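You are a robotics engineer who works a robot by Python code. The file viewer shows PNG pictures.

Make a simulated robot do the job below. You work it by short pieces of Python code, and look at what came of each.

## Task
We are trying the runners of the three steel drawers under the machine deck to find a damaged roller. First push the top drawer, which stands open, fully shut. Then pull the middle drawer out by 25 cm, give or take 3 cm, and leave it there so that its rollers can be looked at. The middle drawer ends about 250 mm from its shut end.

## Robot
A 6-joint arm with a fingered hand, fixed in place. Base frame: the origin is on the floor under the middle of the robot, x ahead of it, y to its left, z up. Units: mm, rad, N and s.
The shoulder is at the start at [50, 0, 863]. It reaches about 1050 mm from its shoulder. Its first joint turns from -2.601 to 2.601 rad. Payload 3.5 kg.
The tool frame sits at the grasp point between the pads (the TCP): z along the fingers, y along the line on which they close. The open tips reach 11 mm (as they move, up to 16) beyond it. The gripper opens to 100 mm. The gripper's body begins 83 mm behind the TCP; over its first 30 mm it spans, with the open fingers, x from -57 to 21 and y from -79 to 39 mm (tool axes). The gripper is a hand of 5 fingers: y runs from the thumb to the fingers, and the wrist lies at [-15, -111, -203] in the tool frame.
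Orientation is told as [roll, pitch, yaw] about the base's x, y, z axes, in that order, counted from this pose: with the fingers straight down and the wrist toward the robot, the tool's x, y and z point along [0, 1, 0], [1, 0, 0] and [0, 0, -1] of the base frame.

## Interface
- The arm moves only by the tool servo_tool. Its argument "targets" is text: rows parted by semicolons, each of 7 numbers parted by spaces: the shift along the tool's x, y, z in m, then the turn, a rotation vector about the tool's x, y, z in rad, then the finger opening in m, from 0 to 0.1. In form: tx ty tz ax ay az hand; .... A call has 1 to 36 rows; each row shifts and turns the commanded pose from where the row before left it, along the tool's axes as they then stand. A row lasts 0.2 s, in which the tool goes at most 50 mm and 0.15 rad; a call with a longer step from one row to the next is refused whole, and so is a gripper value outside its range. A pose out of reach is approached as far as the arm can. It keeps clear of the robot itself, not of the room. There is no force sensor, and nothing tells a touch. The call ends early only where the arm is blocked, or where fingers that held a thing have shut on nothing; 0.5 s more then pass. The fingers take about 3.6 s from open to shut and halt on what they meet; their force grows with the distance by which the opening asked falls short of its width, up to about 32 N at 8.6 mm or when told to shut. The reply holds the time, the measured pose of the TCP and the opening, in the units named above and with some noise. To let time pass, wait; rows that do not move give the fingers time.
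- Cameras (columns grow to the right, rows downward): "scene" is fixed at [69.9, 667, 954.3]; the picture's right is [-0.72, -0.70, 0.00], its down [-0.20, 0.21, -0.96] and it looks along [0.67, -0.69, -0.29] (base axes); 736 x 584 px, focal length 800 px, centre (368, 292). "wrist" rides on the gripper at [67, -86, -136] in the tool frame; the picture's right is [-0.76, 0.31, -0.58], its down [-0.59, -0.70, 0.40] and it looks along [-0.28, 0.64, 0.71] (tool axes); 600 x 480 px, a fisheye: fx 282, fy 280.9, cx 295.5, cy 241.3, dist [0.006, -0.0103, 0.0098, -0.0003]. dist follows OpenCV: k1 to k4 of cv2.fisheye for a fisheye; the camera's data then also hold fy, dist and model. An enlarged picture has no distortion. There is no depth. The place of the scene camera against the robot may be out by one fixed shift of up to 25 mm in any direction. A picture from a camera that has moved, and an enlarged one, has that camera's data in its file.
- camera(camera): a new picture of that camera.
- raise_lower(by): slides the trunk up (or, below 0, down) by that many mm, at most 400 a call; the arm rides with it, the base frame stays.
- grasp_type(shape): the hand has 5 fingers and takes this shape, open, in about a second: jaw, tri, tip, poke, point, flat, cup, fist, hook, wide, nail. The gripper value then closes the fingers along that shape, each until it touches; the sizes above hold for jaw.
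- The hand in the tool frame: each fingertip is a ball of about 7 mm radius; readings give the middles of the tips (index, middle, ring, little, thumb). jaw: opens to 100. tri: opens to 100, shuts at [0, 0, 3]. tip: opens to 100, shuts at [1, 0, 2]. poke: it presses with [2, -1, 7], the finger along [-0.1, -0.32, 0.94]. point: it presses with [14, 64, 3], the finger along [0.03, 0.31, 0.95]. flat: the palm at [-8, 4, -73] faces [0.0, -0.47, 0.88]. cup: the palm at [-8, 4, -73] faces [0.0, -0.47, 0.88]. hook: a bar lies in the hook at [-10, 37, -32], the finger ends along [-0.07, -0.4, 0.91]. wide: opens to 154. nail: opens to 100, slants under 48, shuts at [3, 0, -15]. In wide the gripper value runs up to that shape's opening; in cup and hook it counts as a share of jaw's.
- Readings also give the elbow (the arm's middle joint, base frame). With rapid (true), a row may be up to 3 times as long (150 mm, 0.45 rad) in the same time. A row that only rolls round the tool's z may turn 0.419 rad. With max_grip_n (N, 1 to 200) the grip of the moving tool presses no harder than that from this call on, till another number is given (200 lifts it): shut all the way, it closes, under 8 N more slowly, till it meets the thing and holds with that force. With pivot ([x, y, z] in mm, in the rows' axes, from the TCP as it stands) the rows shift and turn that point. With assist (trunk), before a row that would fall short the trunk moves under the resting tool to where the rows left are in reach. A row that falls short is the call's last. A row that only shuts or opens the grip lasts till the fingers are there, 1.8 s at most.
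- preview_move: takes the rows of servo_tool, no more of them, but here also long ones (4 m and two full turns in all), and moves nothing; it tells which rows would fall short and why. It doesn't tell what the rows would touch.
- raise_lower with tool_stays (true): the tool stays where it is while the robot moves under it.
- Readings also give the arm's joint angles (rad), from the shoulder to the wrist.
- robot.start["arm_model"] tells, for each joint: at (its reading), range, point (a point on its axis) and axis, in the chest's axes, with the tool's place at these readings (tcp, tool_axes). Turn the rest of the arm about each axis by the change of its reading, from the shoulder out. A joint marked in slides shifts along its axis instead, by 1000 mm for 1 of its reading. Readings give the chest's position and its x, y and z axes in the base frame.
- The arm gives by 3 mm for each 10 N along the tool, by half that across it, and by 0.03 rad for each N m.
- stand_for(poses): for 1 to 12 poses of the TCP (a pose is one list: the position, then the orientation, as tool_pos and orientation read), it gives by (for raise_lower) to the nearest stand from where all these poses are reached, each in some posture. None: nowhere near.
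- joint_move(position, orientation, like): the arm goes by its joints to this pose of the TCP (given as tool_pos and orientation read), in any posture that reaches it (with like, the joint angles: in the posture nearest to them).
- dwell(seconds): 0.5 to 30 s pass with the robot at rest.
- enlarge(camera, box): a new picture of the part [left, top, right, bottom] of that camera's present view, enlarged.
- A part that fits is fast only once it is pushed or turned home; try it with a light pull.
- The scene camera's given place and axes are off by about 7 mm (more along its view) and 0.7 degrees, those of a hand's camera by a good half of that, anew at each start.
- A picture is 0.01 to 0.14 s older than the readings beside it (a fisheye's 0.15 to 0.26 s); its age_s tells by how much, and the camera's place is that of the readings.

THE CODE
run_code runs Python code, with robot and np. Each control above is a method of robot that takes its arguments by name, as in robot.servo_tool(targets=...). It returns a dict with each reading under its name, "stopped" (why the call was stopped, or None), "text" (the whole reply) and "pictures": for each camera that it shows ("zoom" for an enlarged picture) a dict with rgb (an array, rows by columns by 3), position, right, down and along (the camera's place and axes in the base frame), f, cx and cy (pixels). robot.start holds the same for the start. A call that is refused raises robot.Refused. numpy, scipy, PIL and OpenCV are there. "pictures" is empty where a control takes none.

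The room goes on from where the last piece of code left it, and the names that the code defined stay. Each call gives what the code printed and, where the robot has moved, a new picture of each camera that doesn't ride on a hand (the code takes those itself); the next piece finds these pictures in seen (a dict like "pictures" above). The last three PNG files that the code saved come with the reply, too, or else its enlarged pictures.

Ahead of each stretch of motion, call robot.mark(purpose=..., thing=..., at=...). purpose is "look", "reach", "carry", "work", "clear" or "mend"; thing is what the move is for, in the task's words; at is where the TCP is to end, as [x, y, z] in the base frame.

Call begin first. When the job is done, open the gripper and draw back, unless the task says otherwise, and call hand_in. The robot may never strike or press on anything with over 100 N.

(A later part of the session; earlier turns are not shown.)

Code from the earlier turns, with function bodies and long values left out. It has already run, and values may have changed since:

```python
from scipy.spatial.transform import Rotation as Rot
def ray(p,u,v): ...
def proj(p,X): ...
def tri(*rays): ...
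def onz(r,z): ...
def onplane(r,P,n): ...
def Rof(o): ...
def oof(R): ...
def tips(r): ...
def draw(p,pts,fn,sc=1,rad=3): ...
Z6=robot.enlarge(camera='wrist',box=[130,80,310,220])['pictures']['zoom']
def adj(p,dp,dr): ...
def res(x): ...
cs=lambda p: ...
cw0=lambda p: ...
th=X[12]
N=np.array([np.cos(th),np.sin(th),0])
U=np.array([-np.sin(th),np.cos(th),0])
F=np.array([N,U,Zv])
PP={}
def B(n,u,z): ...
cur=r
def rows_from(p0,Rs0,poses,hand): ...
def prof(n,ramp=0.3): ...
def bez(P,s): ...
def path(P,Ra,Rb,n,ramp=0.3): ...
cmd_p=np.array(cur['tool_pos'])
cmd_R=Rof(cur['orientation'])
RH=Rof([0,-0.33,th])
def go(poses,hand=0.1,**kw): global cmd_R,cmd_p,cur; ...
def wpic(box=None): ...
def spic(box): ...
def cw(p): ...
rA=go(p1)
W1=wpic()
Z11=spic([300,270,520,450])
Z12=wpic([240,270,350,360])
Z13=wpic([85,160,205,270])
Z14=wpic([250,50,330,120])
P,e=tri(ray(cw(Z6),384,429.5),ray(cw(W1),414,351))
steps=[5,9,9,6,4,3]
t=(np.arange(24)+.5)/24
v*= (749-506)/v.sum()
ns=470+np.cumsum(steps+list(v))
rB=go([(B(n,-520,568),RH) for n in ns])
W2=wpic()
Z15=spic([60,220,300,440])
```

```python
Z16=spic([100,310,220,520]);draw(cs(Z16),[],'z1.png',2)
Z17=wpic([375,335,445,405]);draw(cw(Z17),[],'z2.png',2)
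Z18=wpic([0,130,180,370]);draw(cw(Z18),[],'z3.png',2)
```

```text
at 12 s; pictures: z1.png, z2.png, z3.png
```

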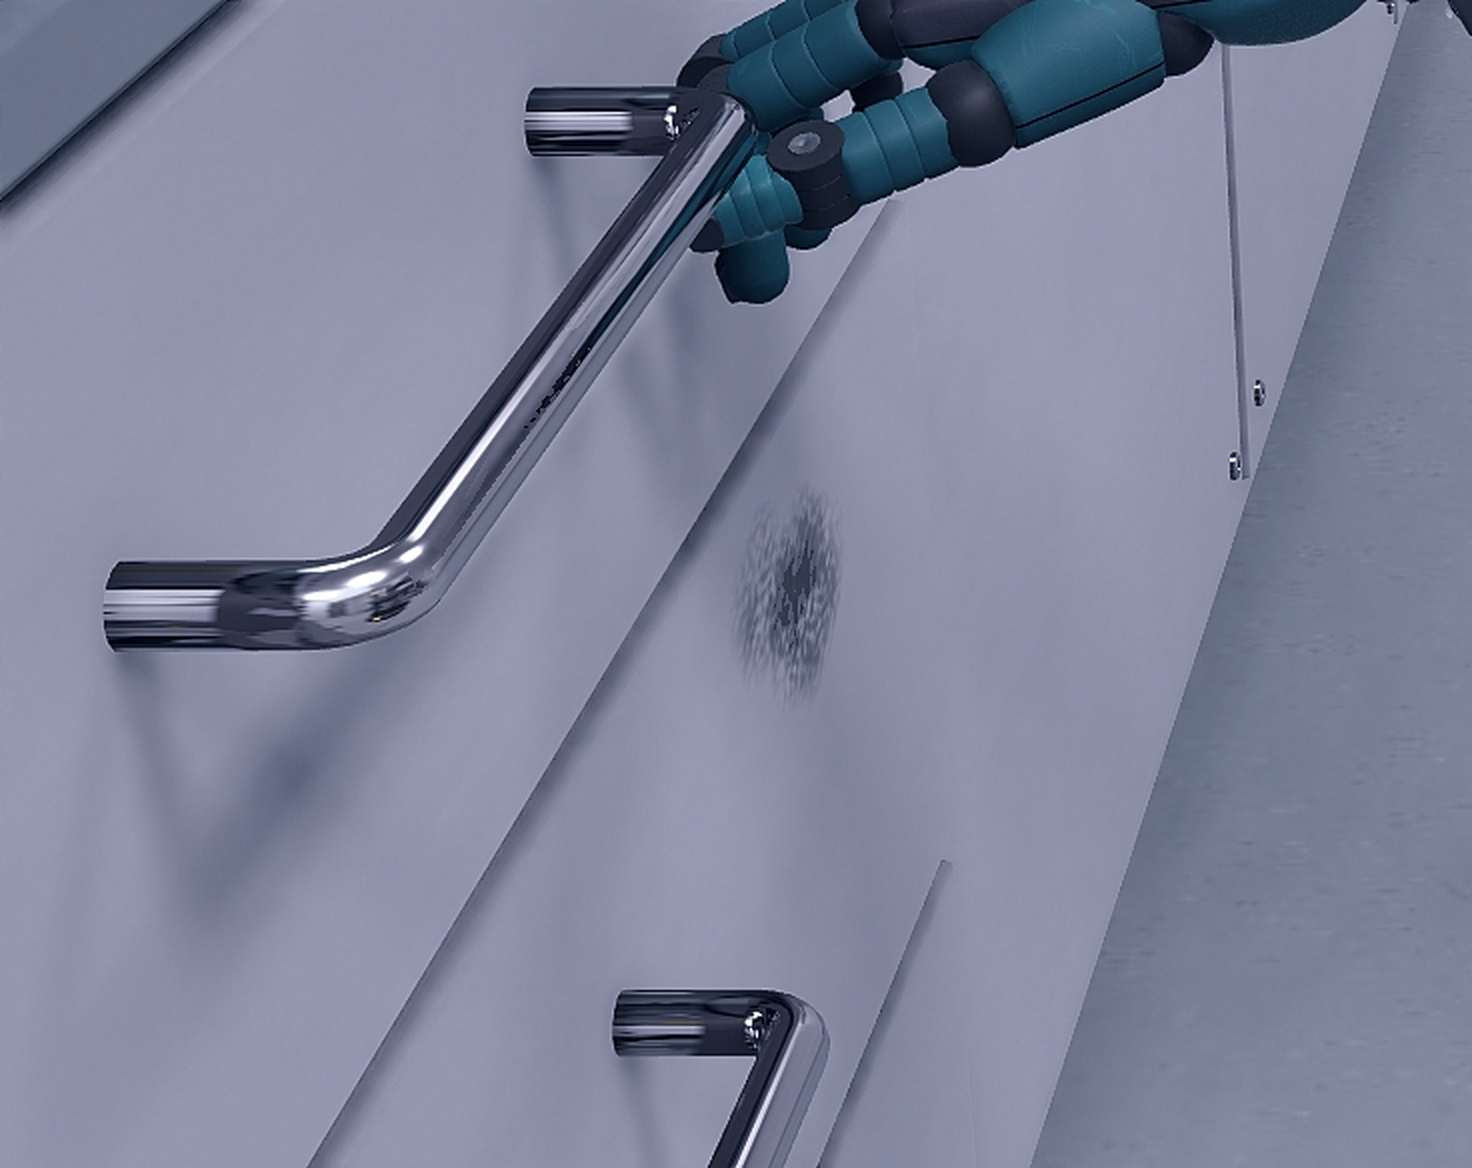

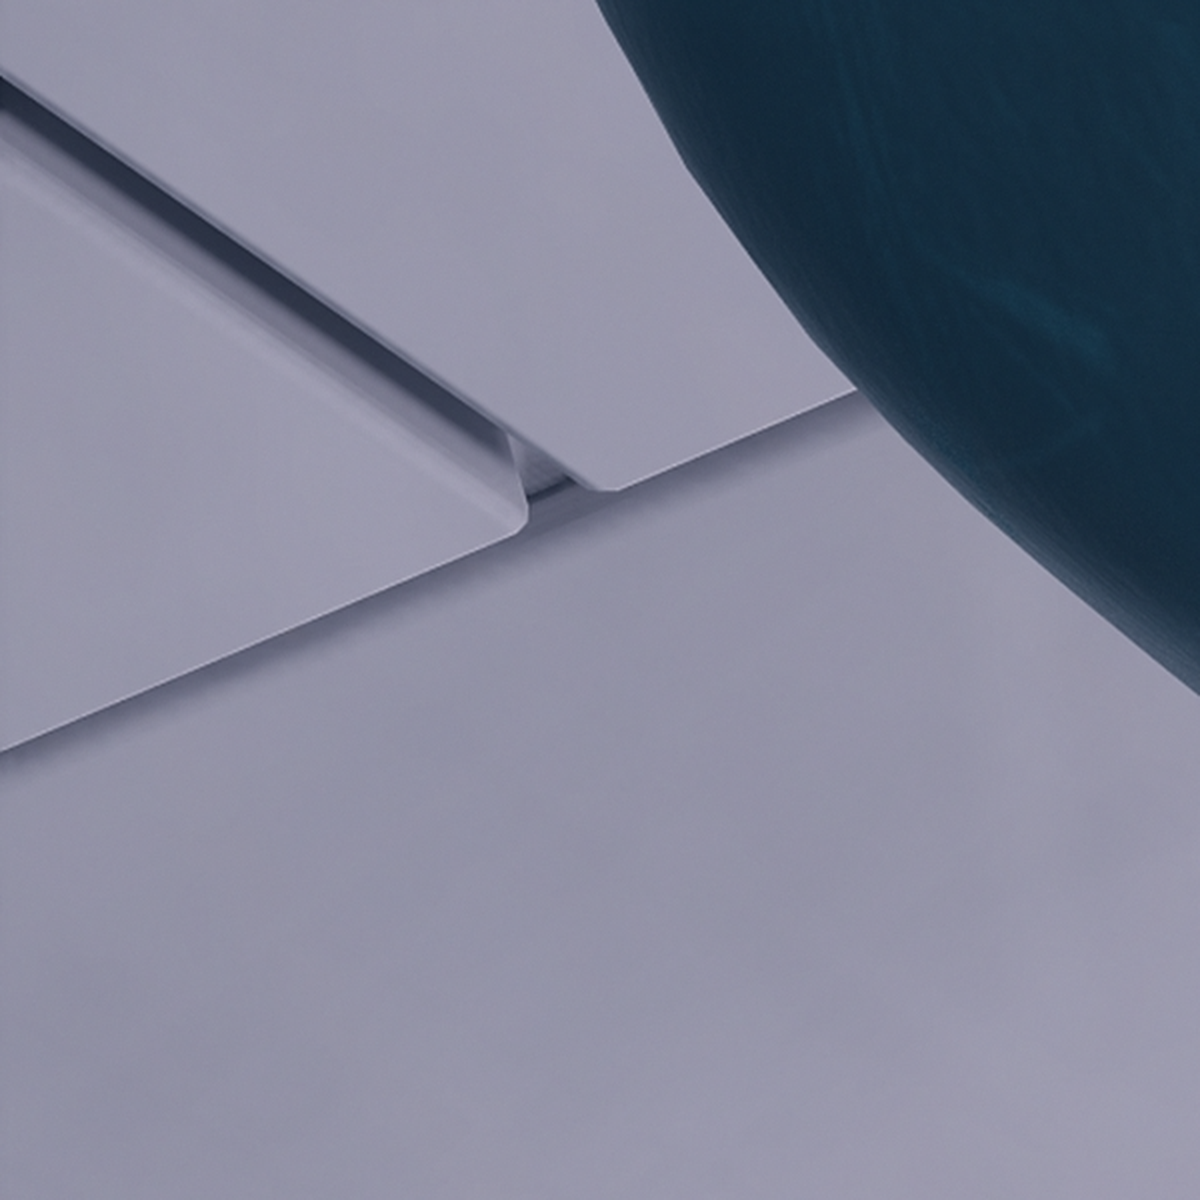

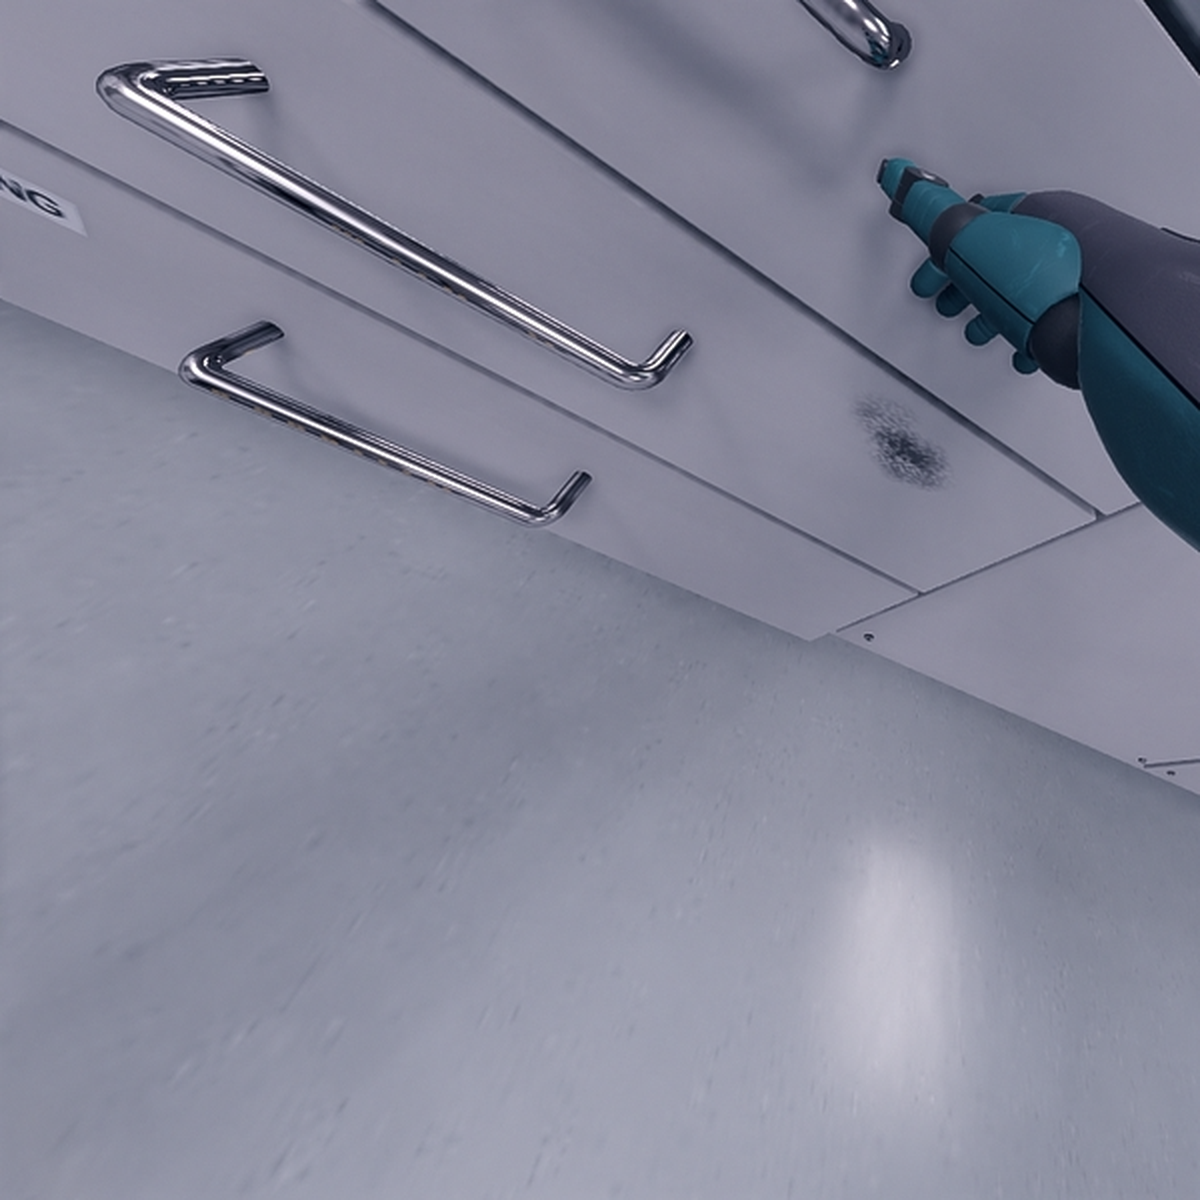

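```python
Pm,e=tri(ray(cs(Z16),310.5,511.5),ray(cw(Z18),340.5,169));print('mid post',F@Pm,e)
print('top post now',F@onplane(ray(cs(Z16),267,61),U*-441,U),'mid',F@onplane(ray(cs(Z16),310.5,511.5),U*-441,U))
zm=Pm[2]
print('bar',[(F@onz(ray(cw(Z18),*uv),zm)).round(1).tolist() for uv in[(100,70),(200,127),(290,176),(128,38.5)]])
print('bottom posts',[ (F@tri(ray(cw(Z13),*a),ray(cw(Z18),*b))[0]).round(1) for a,b in[((180,181),(136.5,164)),((528,416),(291,238.5))]])
def tl(r,P): return Rof(r['orientation']).T@(P-np.array(r['tool_pos']))
for nm,uv,x in[('index PIP cap',(303,199),17),('mid PIP back',(260,172),-10),('index MCP',(395,138),8),('thumb IP cap',(371,210),45),('little tip',(342,205),-47.5)]:
    P=onplane(ray(cs(Z11),*uv),U*(-521+x),U);print(nm,tl(rA,P),F@(P-rA['tool_pos']))
P=onplane(ray(cs(Z16),339,42),U*(-530),U);print('PIP now',F@P)
ft=np.array(rA['fingertips'])
for pit in(0.33,0.42,0.5):
  for dy in(0,0.2,0.3):
    Rr=Rof([0,-pit,th+dy]);Q=(F@Rr@np.vstack([ft,[-10,58,-39],[8,53,-42],[-15,-111,-203]]).T)
    print(pit,dy,'N',Q[0].round(1),'Z',Q[2].round(1),'wristU',Q[1][-1].round())
```

```text
mid post [ 805.187 -438.122  448.47 ] [1.2, 1.2]
top post now [ 805.414 -441.     650.531] mid [ 805.254 -441.     445.858]
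bar [[765.3, -252.5, 448.5], [764.7, -325.3, 448.5], [766.2, -406.3, 448.5], [806.1, -223.8, 448.5]]
bottom posts [array([ 806.3, -222.3,  245.4]), array([ 806.4, -438.9,  243.8])]
index PIP cap [ 17.176  53.233 -44.144] [36.002 17.109 59.064]
mid PIP back [ -9.818  68.392 -40.245] [51.598 -9.891 60.278]
index MCP [  8.185  27.613 -74.856] [ 1.789  8.109 79.774]
thumb IP cap [ 45.174  32.79  -57.292] [12.405 45.109 64.881]
little tip [-47.353  28.486 -25.547] [ 18.623 -47.391  33.373]
PIP now [ 801.542 -530.     627.444]
0.33 0 N [  36.    40.9   34.3   18.5   32.5   42.2   36.5 -170.8] Z [ 21.6  16.9  19.7  30.9  52.1  55.7  56.9 156.1] wristU -15.0
0.33 0.2 N [  33.7   42.3   39.    27.6   22.1   43.4   34.2 -164.4] Z [ 21.6  16.9  19.7  30.9  52.1  55.7  56.9 156.1] wristU -49.0
0.33 0.3 N [  32.    42.4   40.8   31.7   16.5   43.3   32.5 -158.7] Z [ 21.6  16.9  19.7  30.9  52.1  55.7  56.9 156.1] wristU -65.0
0.42 0 N [  33.9   39.3   32.4   15.6   27.6   37.1   31.3 -184.1] Z [ 24.8  20.5  22.7  32.4  54.8  59.3  60.  140.1] wristU -15.0
0.42 0.2 N [  31.6   40.7   37.2   24.8   17.3   38.3   29.1 -177.5] Z [ 24.8  20.5  22.7  32.4  54.8  59.3  60.  140.1] wristU -51.0
0.42 0.3 N [  30.    40.8   39.    29.    11.9   38.4   27.5 -171.5] Z [ 24.8  20.5  22.7  32.4  54.8  59.3  60.  140.1] wristU -69.0
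0.5 0 N [  31.8   37.5   30.5   13.    23.2   32.2   26.4 -194.7] Z [ 27.4  23.6  25.2  33.5  56.9  62.   62.3 124.9] wristU -15.0
0.5 0.2 N [  29.6   39.    35.3   22.2   13.    33.5   24.3 -187.9] Z [ 27.4  23.6  25.2  33.5  56.9  62.   62.3 124.9] wristU -53.0
0.5 0.3 N [  28.    39.1   37.2   26.5    7.6   33.7   22.8 -181.6] Z [ 27.4  23.6  25.2  33.5  56.9  62.   62.3 124.9] wristU -72.0
at 12 s; pictures: none, as the robot has not moved
```

```python
RK=Rot.from_rotvec(N*0.09).as_matrix()@Rof([0,-0.42,th+0.27])
ft=np.array(cur['fingertips'])
pip=np.array([[8,53,-44],[-10,58.5,-42],[-27,52,-43],[-45,38,-48]]);mcp=np.array([[8,27.6,-75],[-10,30,-77],[-27,27,-76],[-43,20,-76]])
def seg(a,b,r1,r2,n=6): return [(np.array(a)*(1-t)+np.array(b)*t,r1*(1-t)+r2*t) for t in np.linspace(0,1,n)]
HM=[]
for i in range(4): HM+=seg(ft[i],pip[i],7.5,8.5)+[(pip[i],10)]+seg(pip[i],mcp[i],9,12)+seg(mcp[i],[mcp[i][0]*.7-4,-45,-115],14,22)
HM+=seg(ft[4],[42,28,-52],9,12)+seg([42,28,-52],[28,0,-75],11,13)+seg([28,0,-75],[15,-35,-100],14,16)+[(np.array([67,-86,-136]),30)]
def sd(P,a,b):
    t=np.clip((P-a)@(b-a)/((b-a)@(b-a)),0,1);return np.linalg.norm(P-a-t*(b-a))
def clear(p,Rr,out=0):
    d={'top':1e9,'mid':1e9,'face':1e9}
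    for c,rad in HM:
        Q=F@(p+Rr@c)
        for k,z,o in(('top',651,0),('mid',447.5,out)):
            pts=[np.array(v,float) for v in[(805-o,-440,z),(765.3-o,-440,z),(765.3-o,-222,z),(805-o,-222,z)]]
            d[k]=min(d[k],min(sd(Q,a,b) for a,b in zip(pts[:-1],pts[1:]))-7-rad)
        d['face']=min(d['face'],805.3-(out if Q[2]-rad<520 else 0)-Q[0]-rad)
    return {k:round(float(v),1) for k,v in d.items()}
UH=-335
Pre=B(749,UH,452)
p2=path([cmd_p,B(710,-510,500),B(725,-370,490),Pre],cmd_R,RK,11)
for p,Rr in p2: print((F@p).round(),clear(p,Rr))
for z in(440,430,420,412,408,405): print(z,clear(B(753.5,UH,z),RK))
print((F@RK@ft.T).round(1))
print(robot.preview_move(targets=rows_from(cmd_p,cmd_R,p2+[(B(753.5,UH,408),RK),(B(498,UH,408),RK),(B(502,UH,455),RK),(B(440,-420,480),RK)],0.1))['text'])
```

```text
[ 746. -519.  563.] {'top': 29.3, 'mid': 139.4, 'face': 7.7}
[ 738. -513.  548.] {'top': 37.4, 'mid': 123.6, 'face': 15.7}
[ 731. -497.  530.] {'top': 49.8, 'mid': 100.9, 'face': 23.8}
[ 726. -474.  516.] {'top': 53.4, 'mid': 80.0, 'face': 28.5}
[ 725. -450.  504.] {'top': 58.3, 'mid': 62.7, 'face': 30.1}
[ 726. -425.  494.] {'top': 63.1, 'mid': 51.5, 'face': 29.5}
[ 729. -400.  485.] {'top': 70.5, 'mid': 43.0, 'face': 27.0}
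[ 734. -375.  476.] {'top': 78.0, 'mid': 34.7, 'face': 22.3}
[ 740. -353.  465.] {'top': 86.4, 'mid': 26.3, 'face': 16.0}
[ 746. -339.  456.] {'top': 94.4, 'mid': 20.9, 'face': 10.1}
[ 749. -335.  452.] {'top': 98.0, 'mid': 19.3, 'face': 7.5}
440 {'top': 109.4, 'mid': 11.9, 'face': 3.0}
430 {'top': 119.4, 'mid': 4.9, 'face': 3.0}
420 {'top': 129.3, 'mid': 1.5, 'face': 3.0}
412 {'top': 137.3, 'mid': 1.1, 'face': 3.0}
408 {'top': 141.3, 'mid': 0.6, 'face': 3.0}
405 {'top': 144.3, 'mid': 0.3, 'face': 3.0}
[[ 30.5  41.3  38.5  27.8  13.5]
 [ 14.7  -1.7 -19.7 -44.3  49.5]
 [ 26.2  20.9  21.   28.5  59.5]]
every row is in reach
fingertips at the last pose, as now bent (base frame): [[620.0, 44.0, 506.0], [638.0, 40.0, 500.0], [650.0, 25.0, 501.0], [659.0, 1.0, 508.0], [583.0, 57.0, 539.0]]
at 12 s; pictures: scene
```

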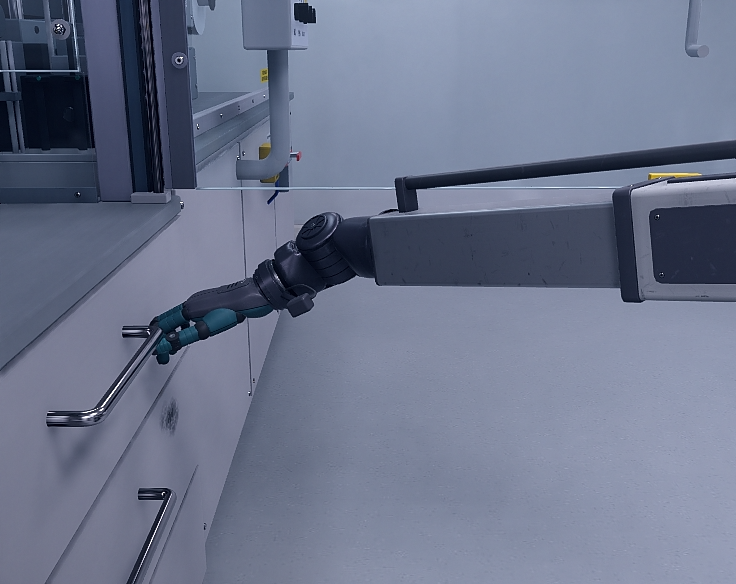

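```python
Pre=B(751,UH,449)
p2=path([cmd_p,B(722,-500,510),B(735,-360,490),Pre],cmd_R,RK,11)
print([clear(p,Rr) for p,Rr in p2])
robot.mark(purpose='reach',thing='middle drawer handle',at=B(754,UH,408).round().tolist())
rC=go(p2)
W3=wpic();draw(cw(W3),[B(765.3,u,447.5) for u in range(-420,-230,20)]+[B(805.3,-222,447.5)]+list(tips(rC)),'z1.png',2)
Z19=spic([70,440,250,584]);draw(cs(Z19),list(tips(rC))+[B(805.3,UH-2,z) for z in range(440,530,10)],'z2.png',2)
```

```text
[{'top': 28.3, 'mid': 139.0, 'face': 7.1}, {'top': 33.8, 'mid': 122.9, 'face': 12.8}, {'top': 43.8, 'mid': 101.5, 'face': 18.0}, {'top': 43.6, 'mid': 82.7, 'face': 20.8}, {'top': 48.9, 'mid': 66.1, 'face': 21.7}, {'top': 56.1, 'mid': 56.1, 'face': 21.3}, {'top': 65.3, 'mid': 46.8, 'face': 19.5}, {'top': 75.0, 'mid': 37.0, 'face': 16.2}, {'top': 86.0, 'mid': 27.4, 'face': 11.7}, {'top': 96.2, 'mid': 20.6, 'face': 7.4}, {'top': 100.7, 'mid': 17.6, 'face': 5.5}]
t: 14.1
tool_pos: [766.8, 292.8, 447.8]
orientation: [0.096, -0.438, 1.013]
width: 39.9
shape: hook
fingertips: [[8.2, 41.1, -8.8], [-10.8, 44.9, -2.9], [-27.4, 38.8, -7.5], [-47.5, 27.5, -23.2], [49.1, 47.6, -38.8]]
joint angles: [-0.178, 1.166, 0.0, 0.236, 1.276, -0.829, -1.597]
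elbow: [608.5, 99.9, 621.9]
joints allow a turn about the tool's z of: [0.698, -1.047]
trunk travel left (down, up): [-358.0, 352.0]
chest position: [-0.5, 1.2, 862.3]
chest axes: [[1.0, 0.0, 0.0004], [0.0, 1.0, -0.001], [-0.0004, 0.001, 1.0]]
stopped None cmd [ 751. -335.  449.] meas [ 750.176 -333.092  447.8  ] rot err [-0.004  0.002  0.001]
at 14 s; pictures: scene, z1.png, z2.png
```

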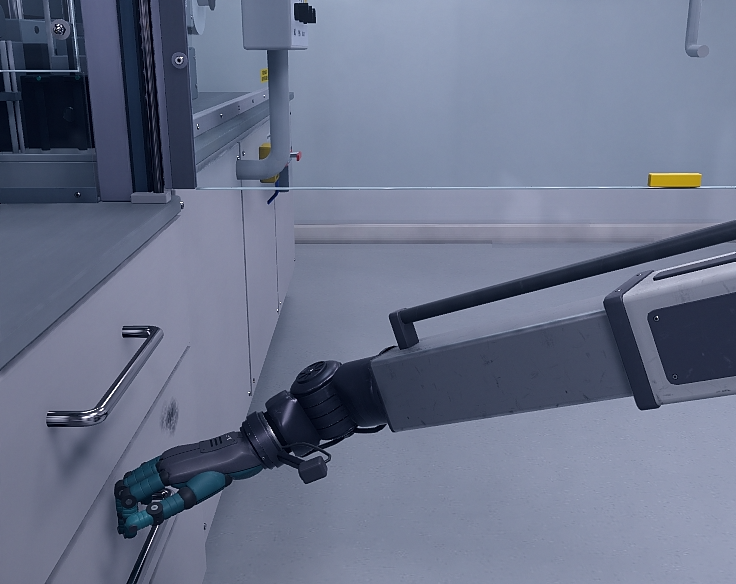

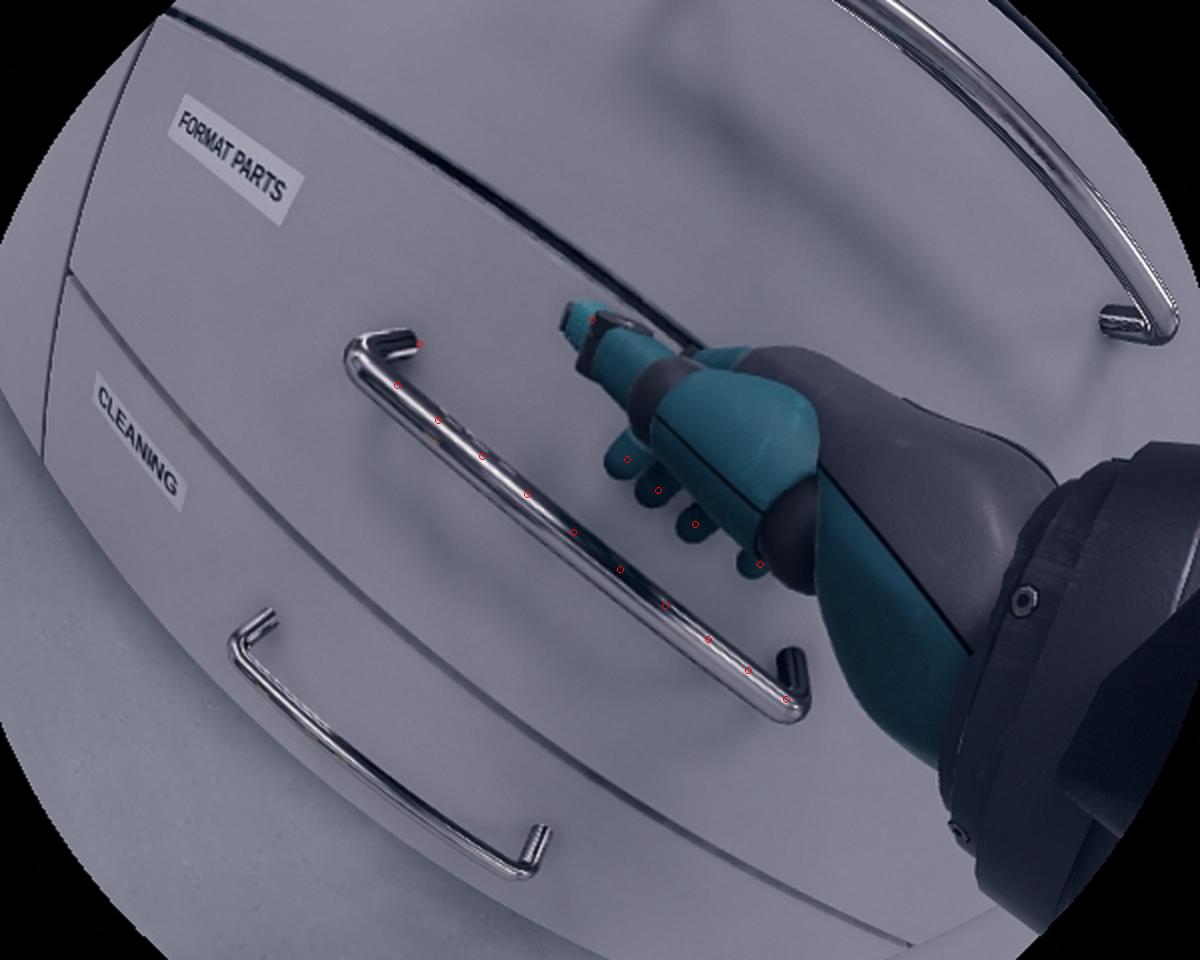

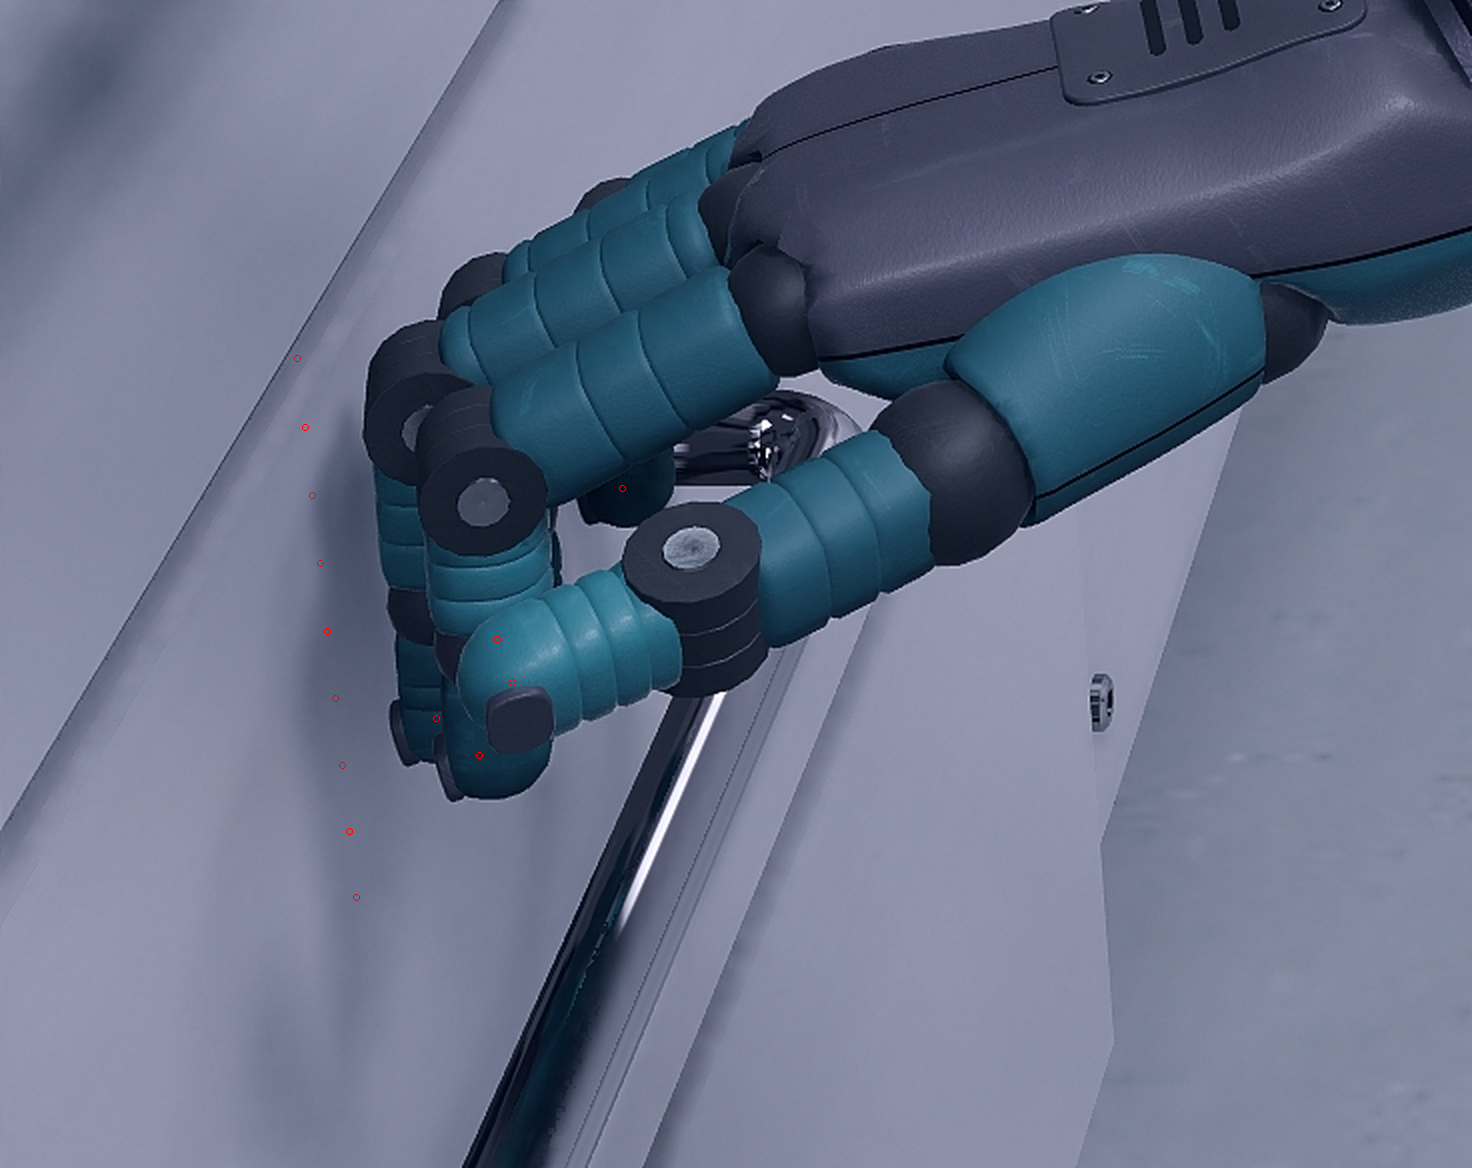

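```python
rD=go([(B(n,UH,z),RK) for n,z in[(754,444),(755.5,435),(755.5,425),(755.5,416),(755.5,411),(755.5,409)]])
W4=wpic();draw(cw(W4),[],'z1.png',2)
Z20=spic([70,440,250,584]);draw(cs(Z20),[],'z2.png',2)
```

```text
t: 15.6
tool_pos: [772.1, 295.8, 406.8]
orientation: [0.096, -0.438, 1.013]
width: 39.9
shape: hook
fingertips: [[8.2, 41.1, -8.8], [-10.8, 44.9, -2.9], [-27.4, 38.8, -7.5], [-47.5, 27.5, -23.2], [49.1, 47.6, -38.8]]
joint angles: [-0.18, 1.119, 0.0, 0.257, 1.319, -0.815, -1.658]
elbow: [612.9, 100.5, 585.4]
joints allow a turn about the tool's z of: [0.698, -0.873]
trunk travel left (down, up): [-358.0, 352.0]
chest position: [-0.5, 1.2, 862.3]
chest axes: [[1.0, 0.0, 0.0004], [0.0, 1.0, -0.001], [-0.0004, 0.001, 1.0]]
stopped None cmd [ 755.5 -335.   409. ] meas [ 756.049 -334.702  406.8  ] rot err [-0.004  0.002  0.001]
at 16 s; pictures: scene, z1.png, z2.png
```

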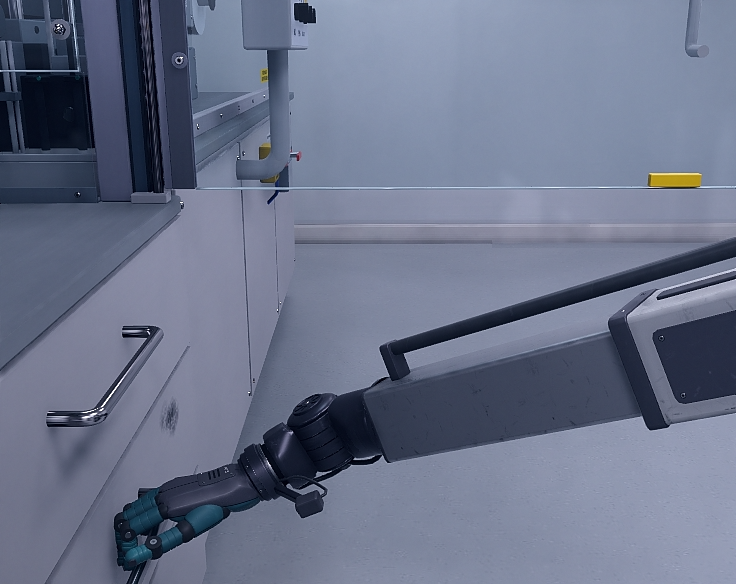

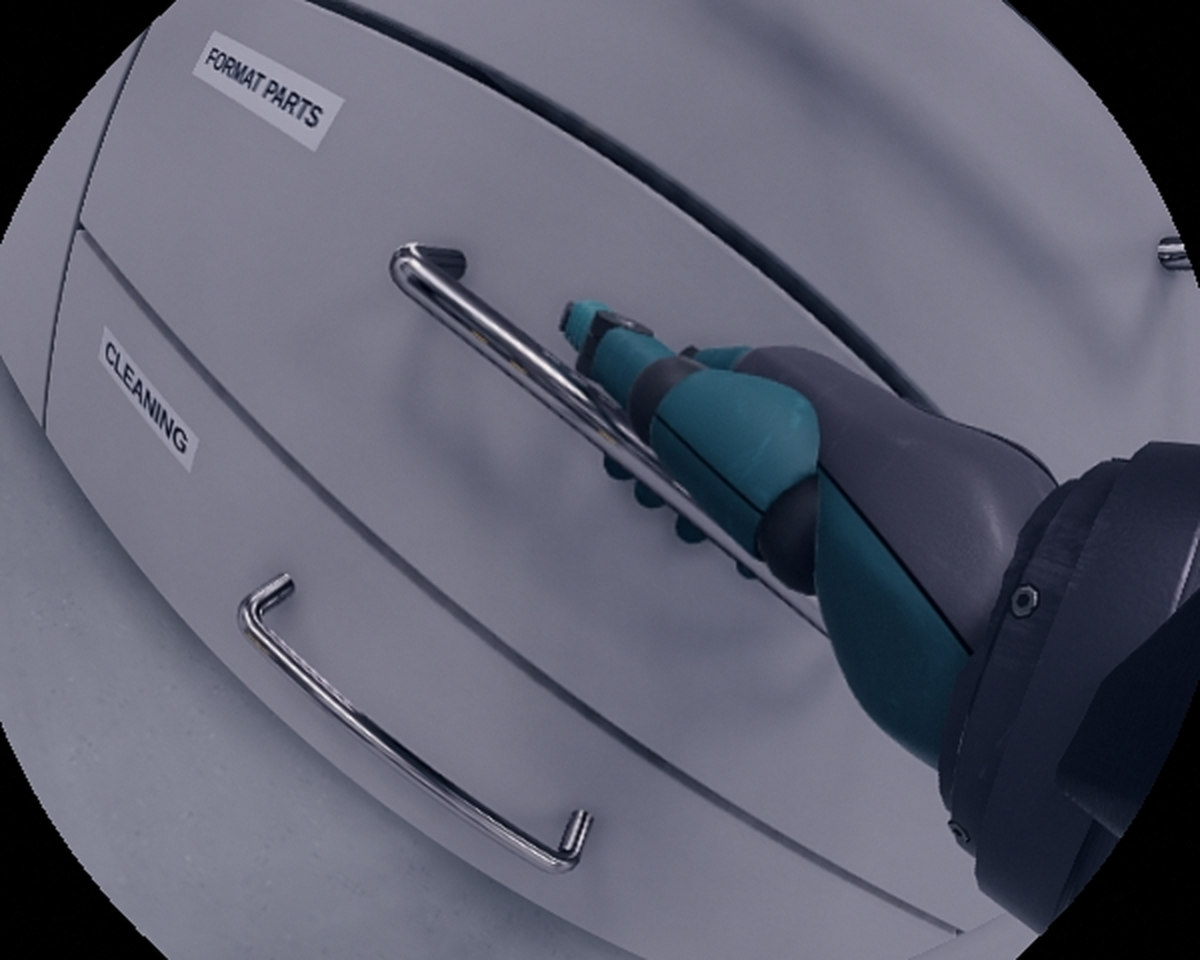

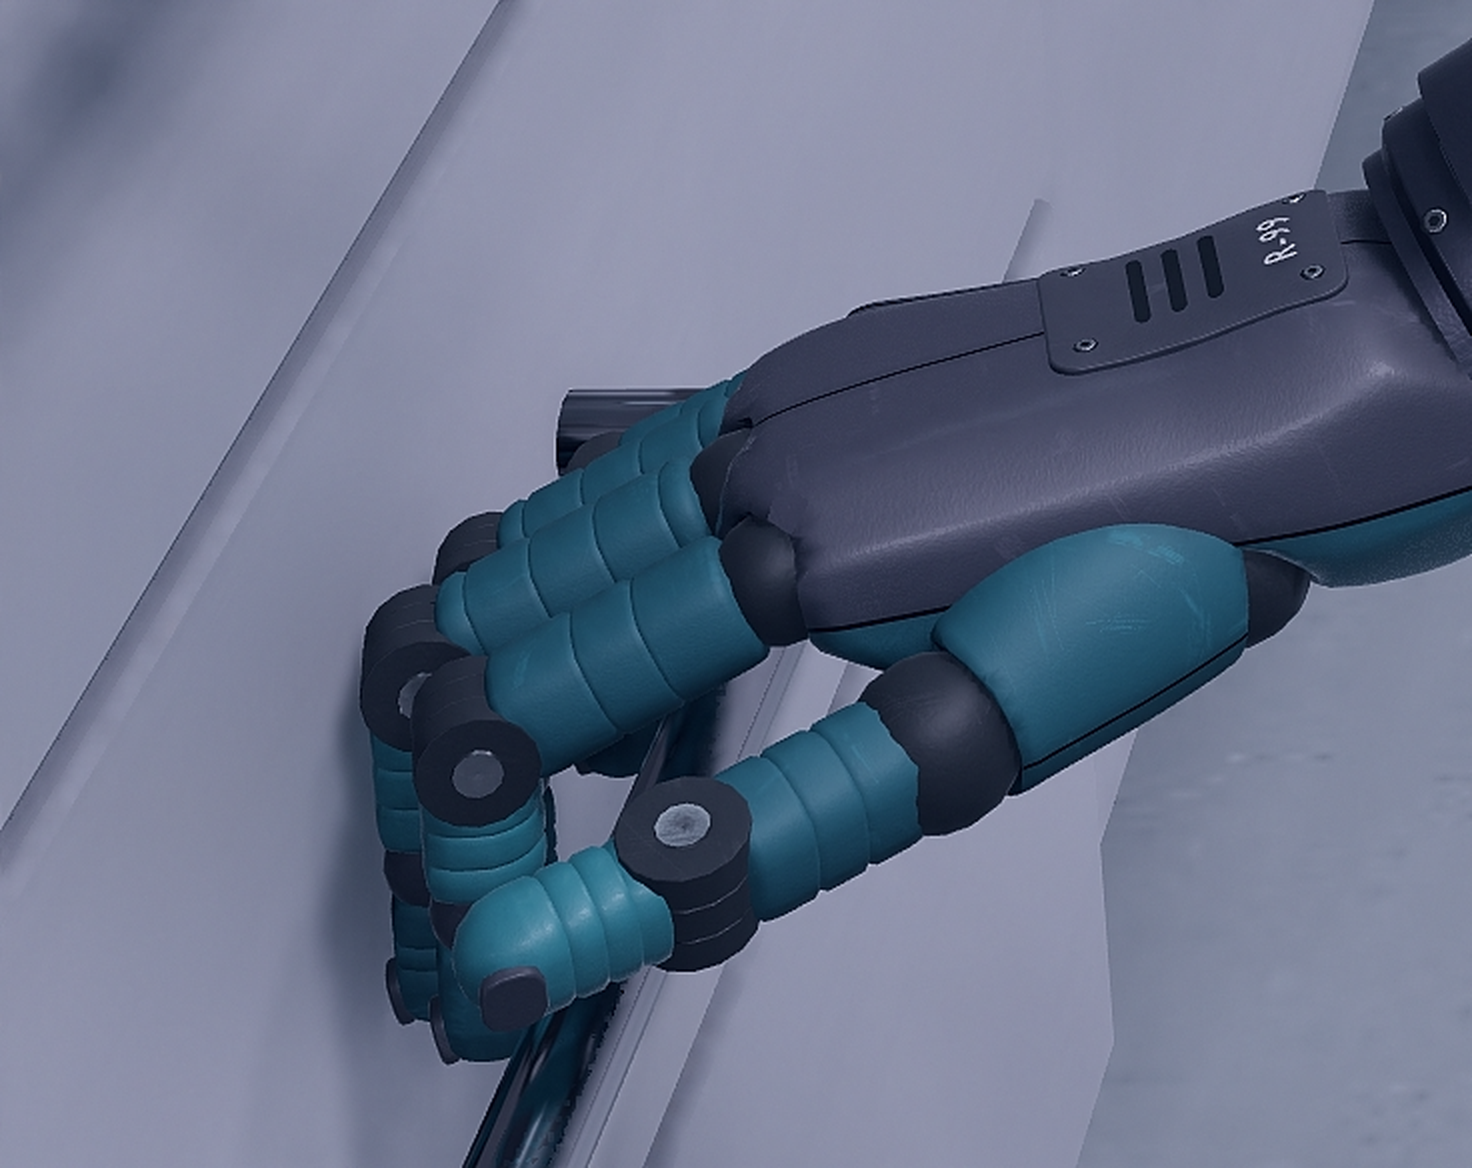

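```python
robot.mark(purpose='work',thing='middle drawer',at=B(501,UH,409).round().tolist())
rE=go([(B(n,UH,409),RK) for n in(753.5,751,748.5,745.5,742.5,739.5)])
Z21=spic([70,440,250,584]);draw(cs(Z21),[],'z2.png',2)
```

```text
t: 17.3
tool_pos: [762.1, 287.1, 408.1]
orientation: [0.1, -0.427, 1.015]
width: 40.0
shape: hook
fingertips: [[8.1, 42.4, -8.6], [-10.8, 44.9, -2.9], [-27.4, 38.8, -7.5], [-48.0, 30.3, -23.3], [49.1, 47.6, -38.8]]
joint angles: [-0.171, 1.117, 0.0, 0.248, 1.3, -0.827, -1.649]
elbow: [605.8, 98.4, 588.7]
joints allow a turn about the tool's z of: [0.698, -1.047]
trunk travel left (down, up): [-358.0, 352.0]
chest position: [-0.2, 1.5, 862.3]
chest axes: [[1.0, 0.0001, 0.0001], [-0.0001, 1.0, -0.0013], [-0.0001, 0.0013, 1.0]]
stopped None cmd [ 739.5 -335.   409. ] meas [ 742.824 -333.819  408.1  ] rot err [-0.011  0.011  0.004]
at 17 s; pictures: scene, z2.png
```

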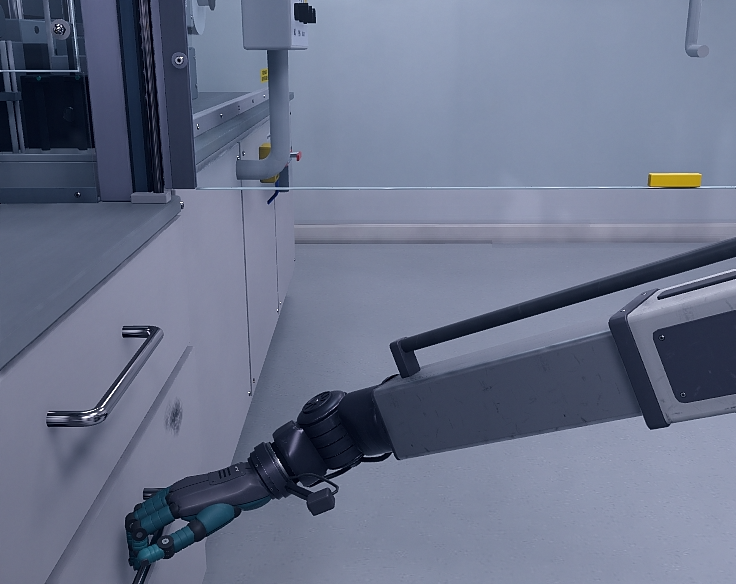

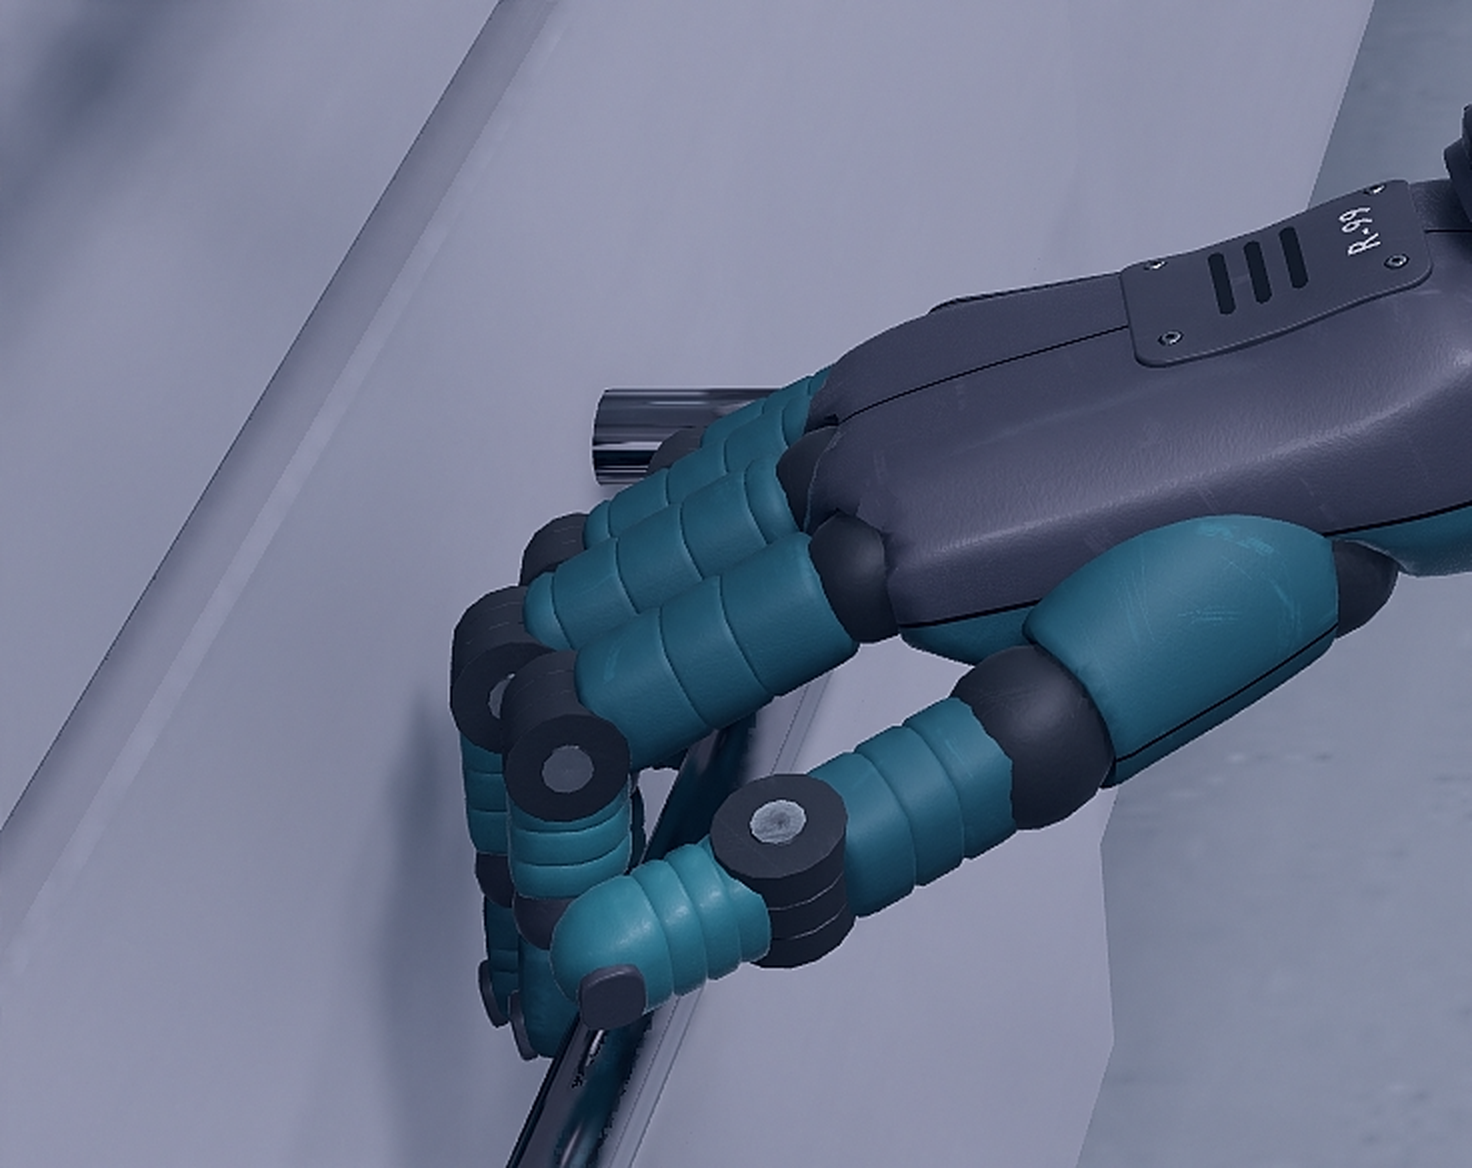

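```python
t=(np.arange(28)+.5)/28;v=2.5+10*np.sin(np.minimum(1,np.minimum(t,1-t)/0.38)*np.pi/2)**2;v*=(739.5-497.5)/v.sum()
rF=go([(B(n,UH,409),RK) for n in 739.5-np.cumsum(v)])
W5=wpic();draw(cw(W5),[],'z1.png',2)
Z22=spic([290,440,470,584]);draw(cs(Z22),[B(555.3,-441,445.9)],'z2.png',2)
```

```text
t: 23.6
tool_pos: [588.7, 114.4, 409.5]
orientation: [0.099, -0.437, 1.015]
width: 40.1
shape: hook
fingertips: [[8.6, 40.1, -10.0], [-10.8, 44.9, -2.9], [-27.4, 38.8, -7.5], [-47.3, 29.2, -23.1], [49.1, 47.6, -38.8]]
joint angles: [0.133, 0.979, 0.0, 0.093, 1.311, -1.044, -1.908]
elbow: [437.9, -52.5, 602.0]
joints allow a turn about the tool's z of: [1.047, -1.745]
trunk travel left (down, up): [-358.0, 352.0]
chest position: [-0.8, 1.0, 862.3]
chest axes: [[1.0, 0.0001, 0.0007], [-0.0001, 1.0, -0.0008], [-0.0007, 0.0008, 1.0]]
stopped None cmd [ 497.5 -335.   409. ] meas [ 498.094 -334.002  409.5  ] rot err [-0.003  0.005  0.004]
at 24 s; pictures: scene, z1.png, z2.png
```

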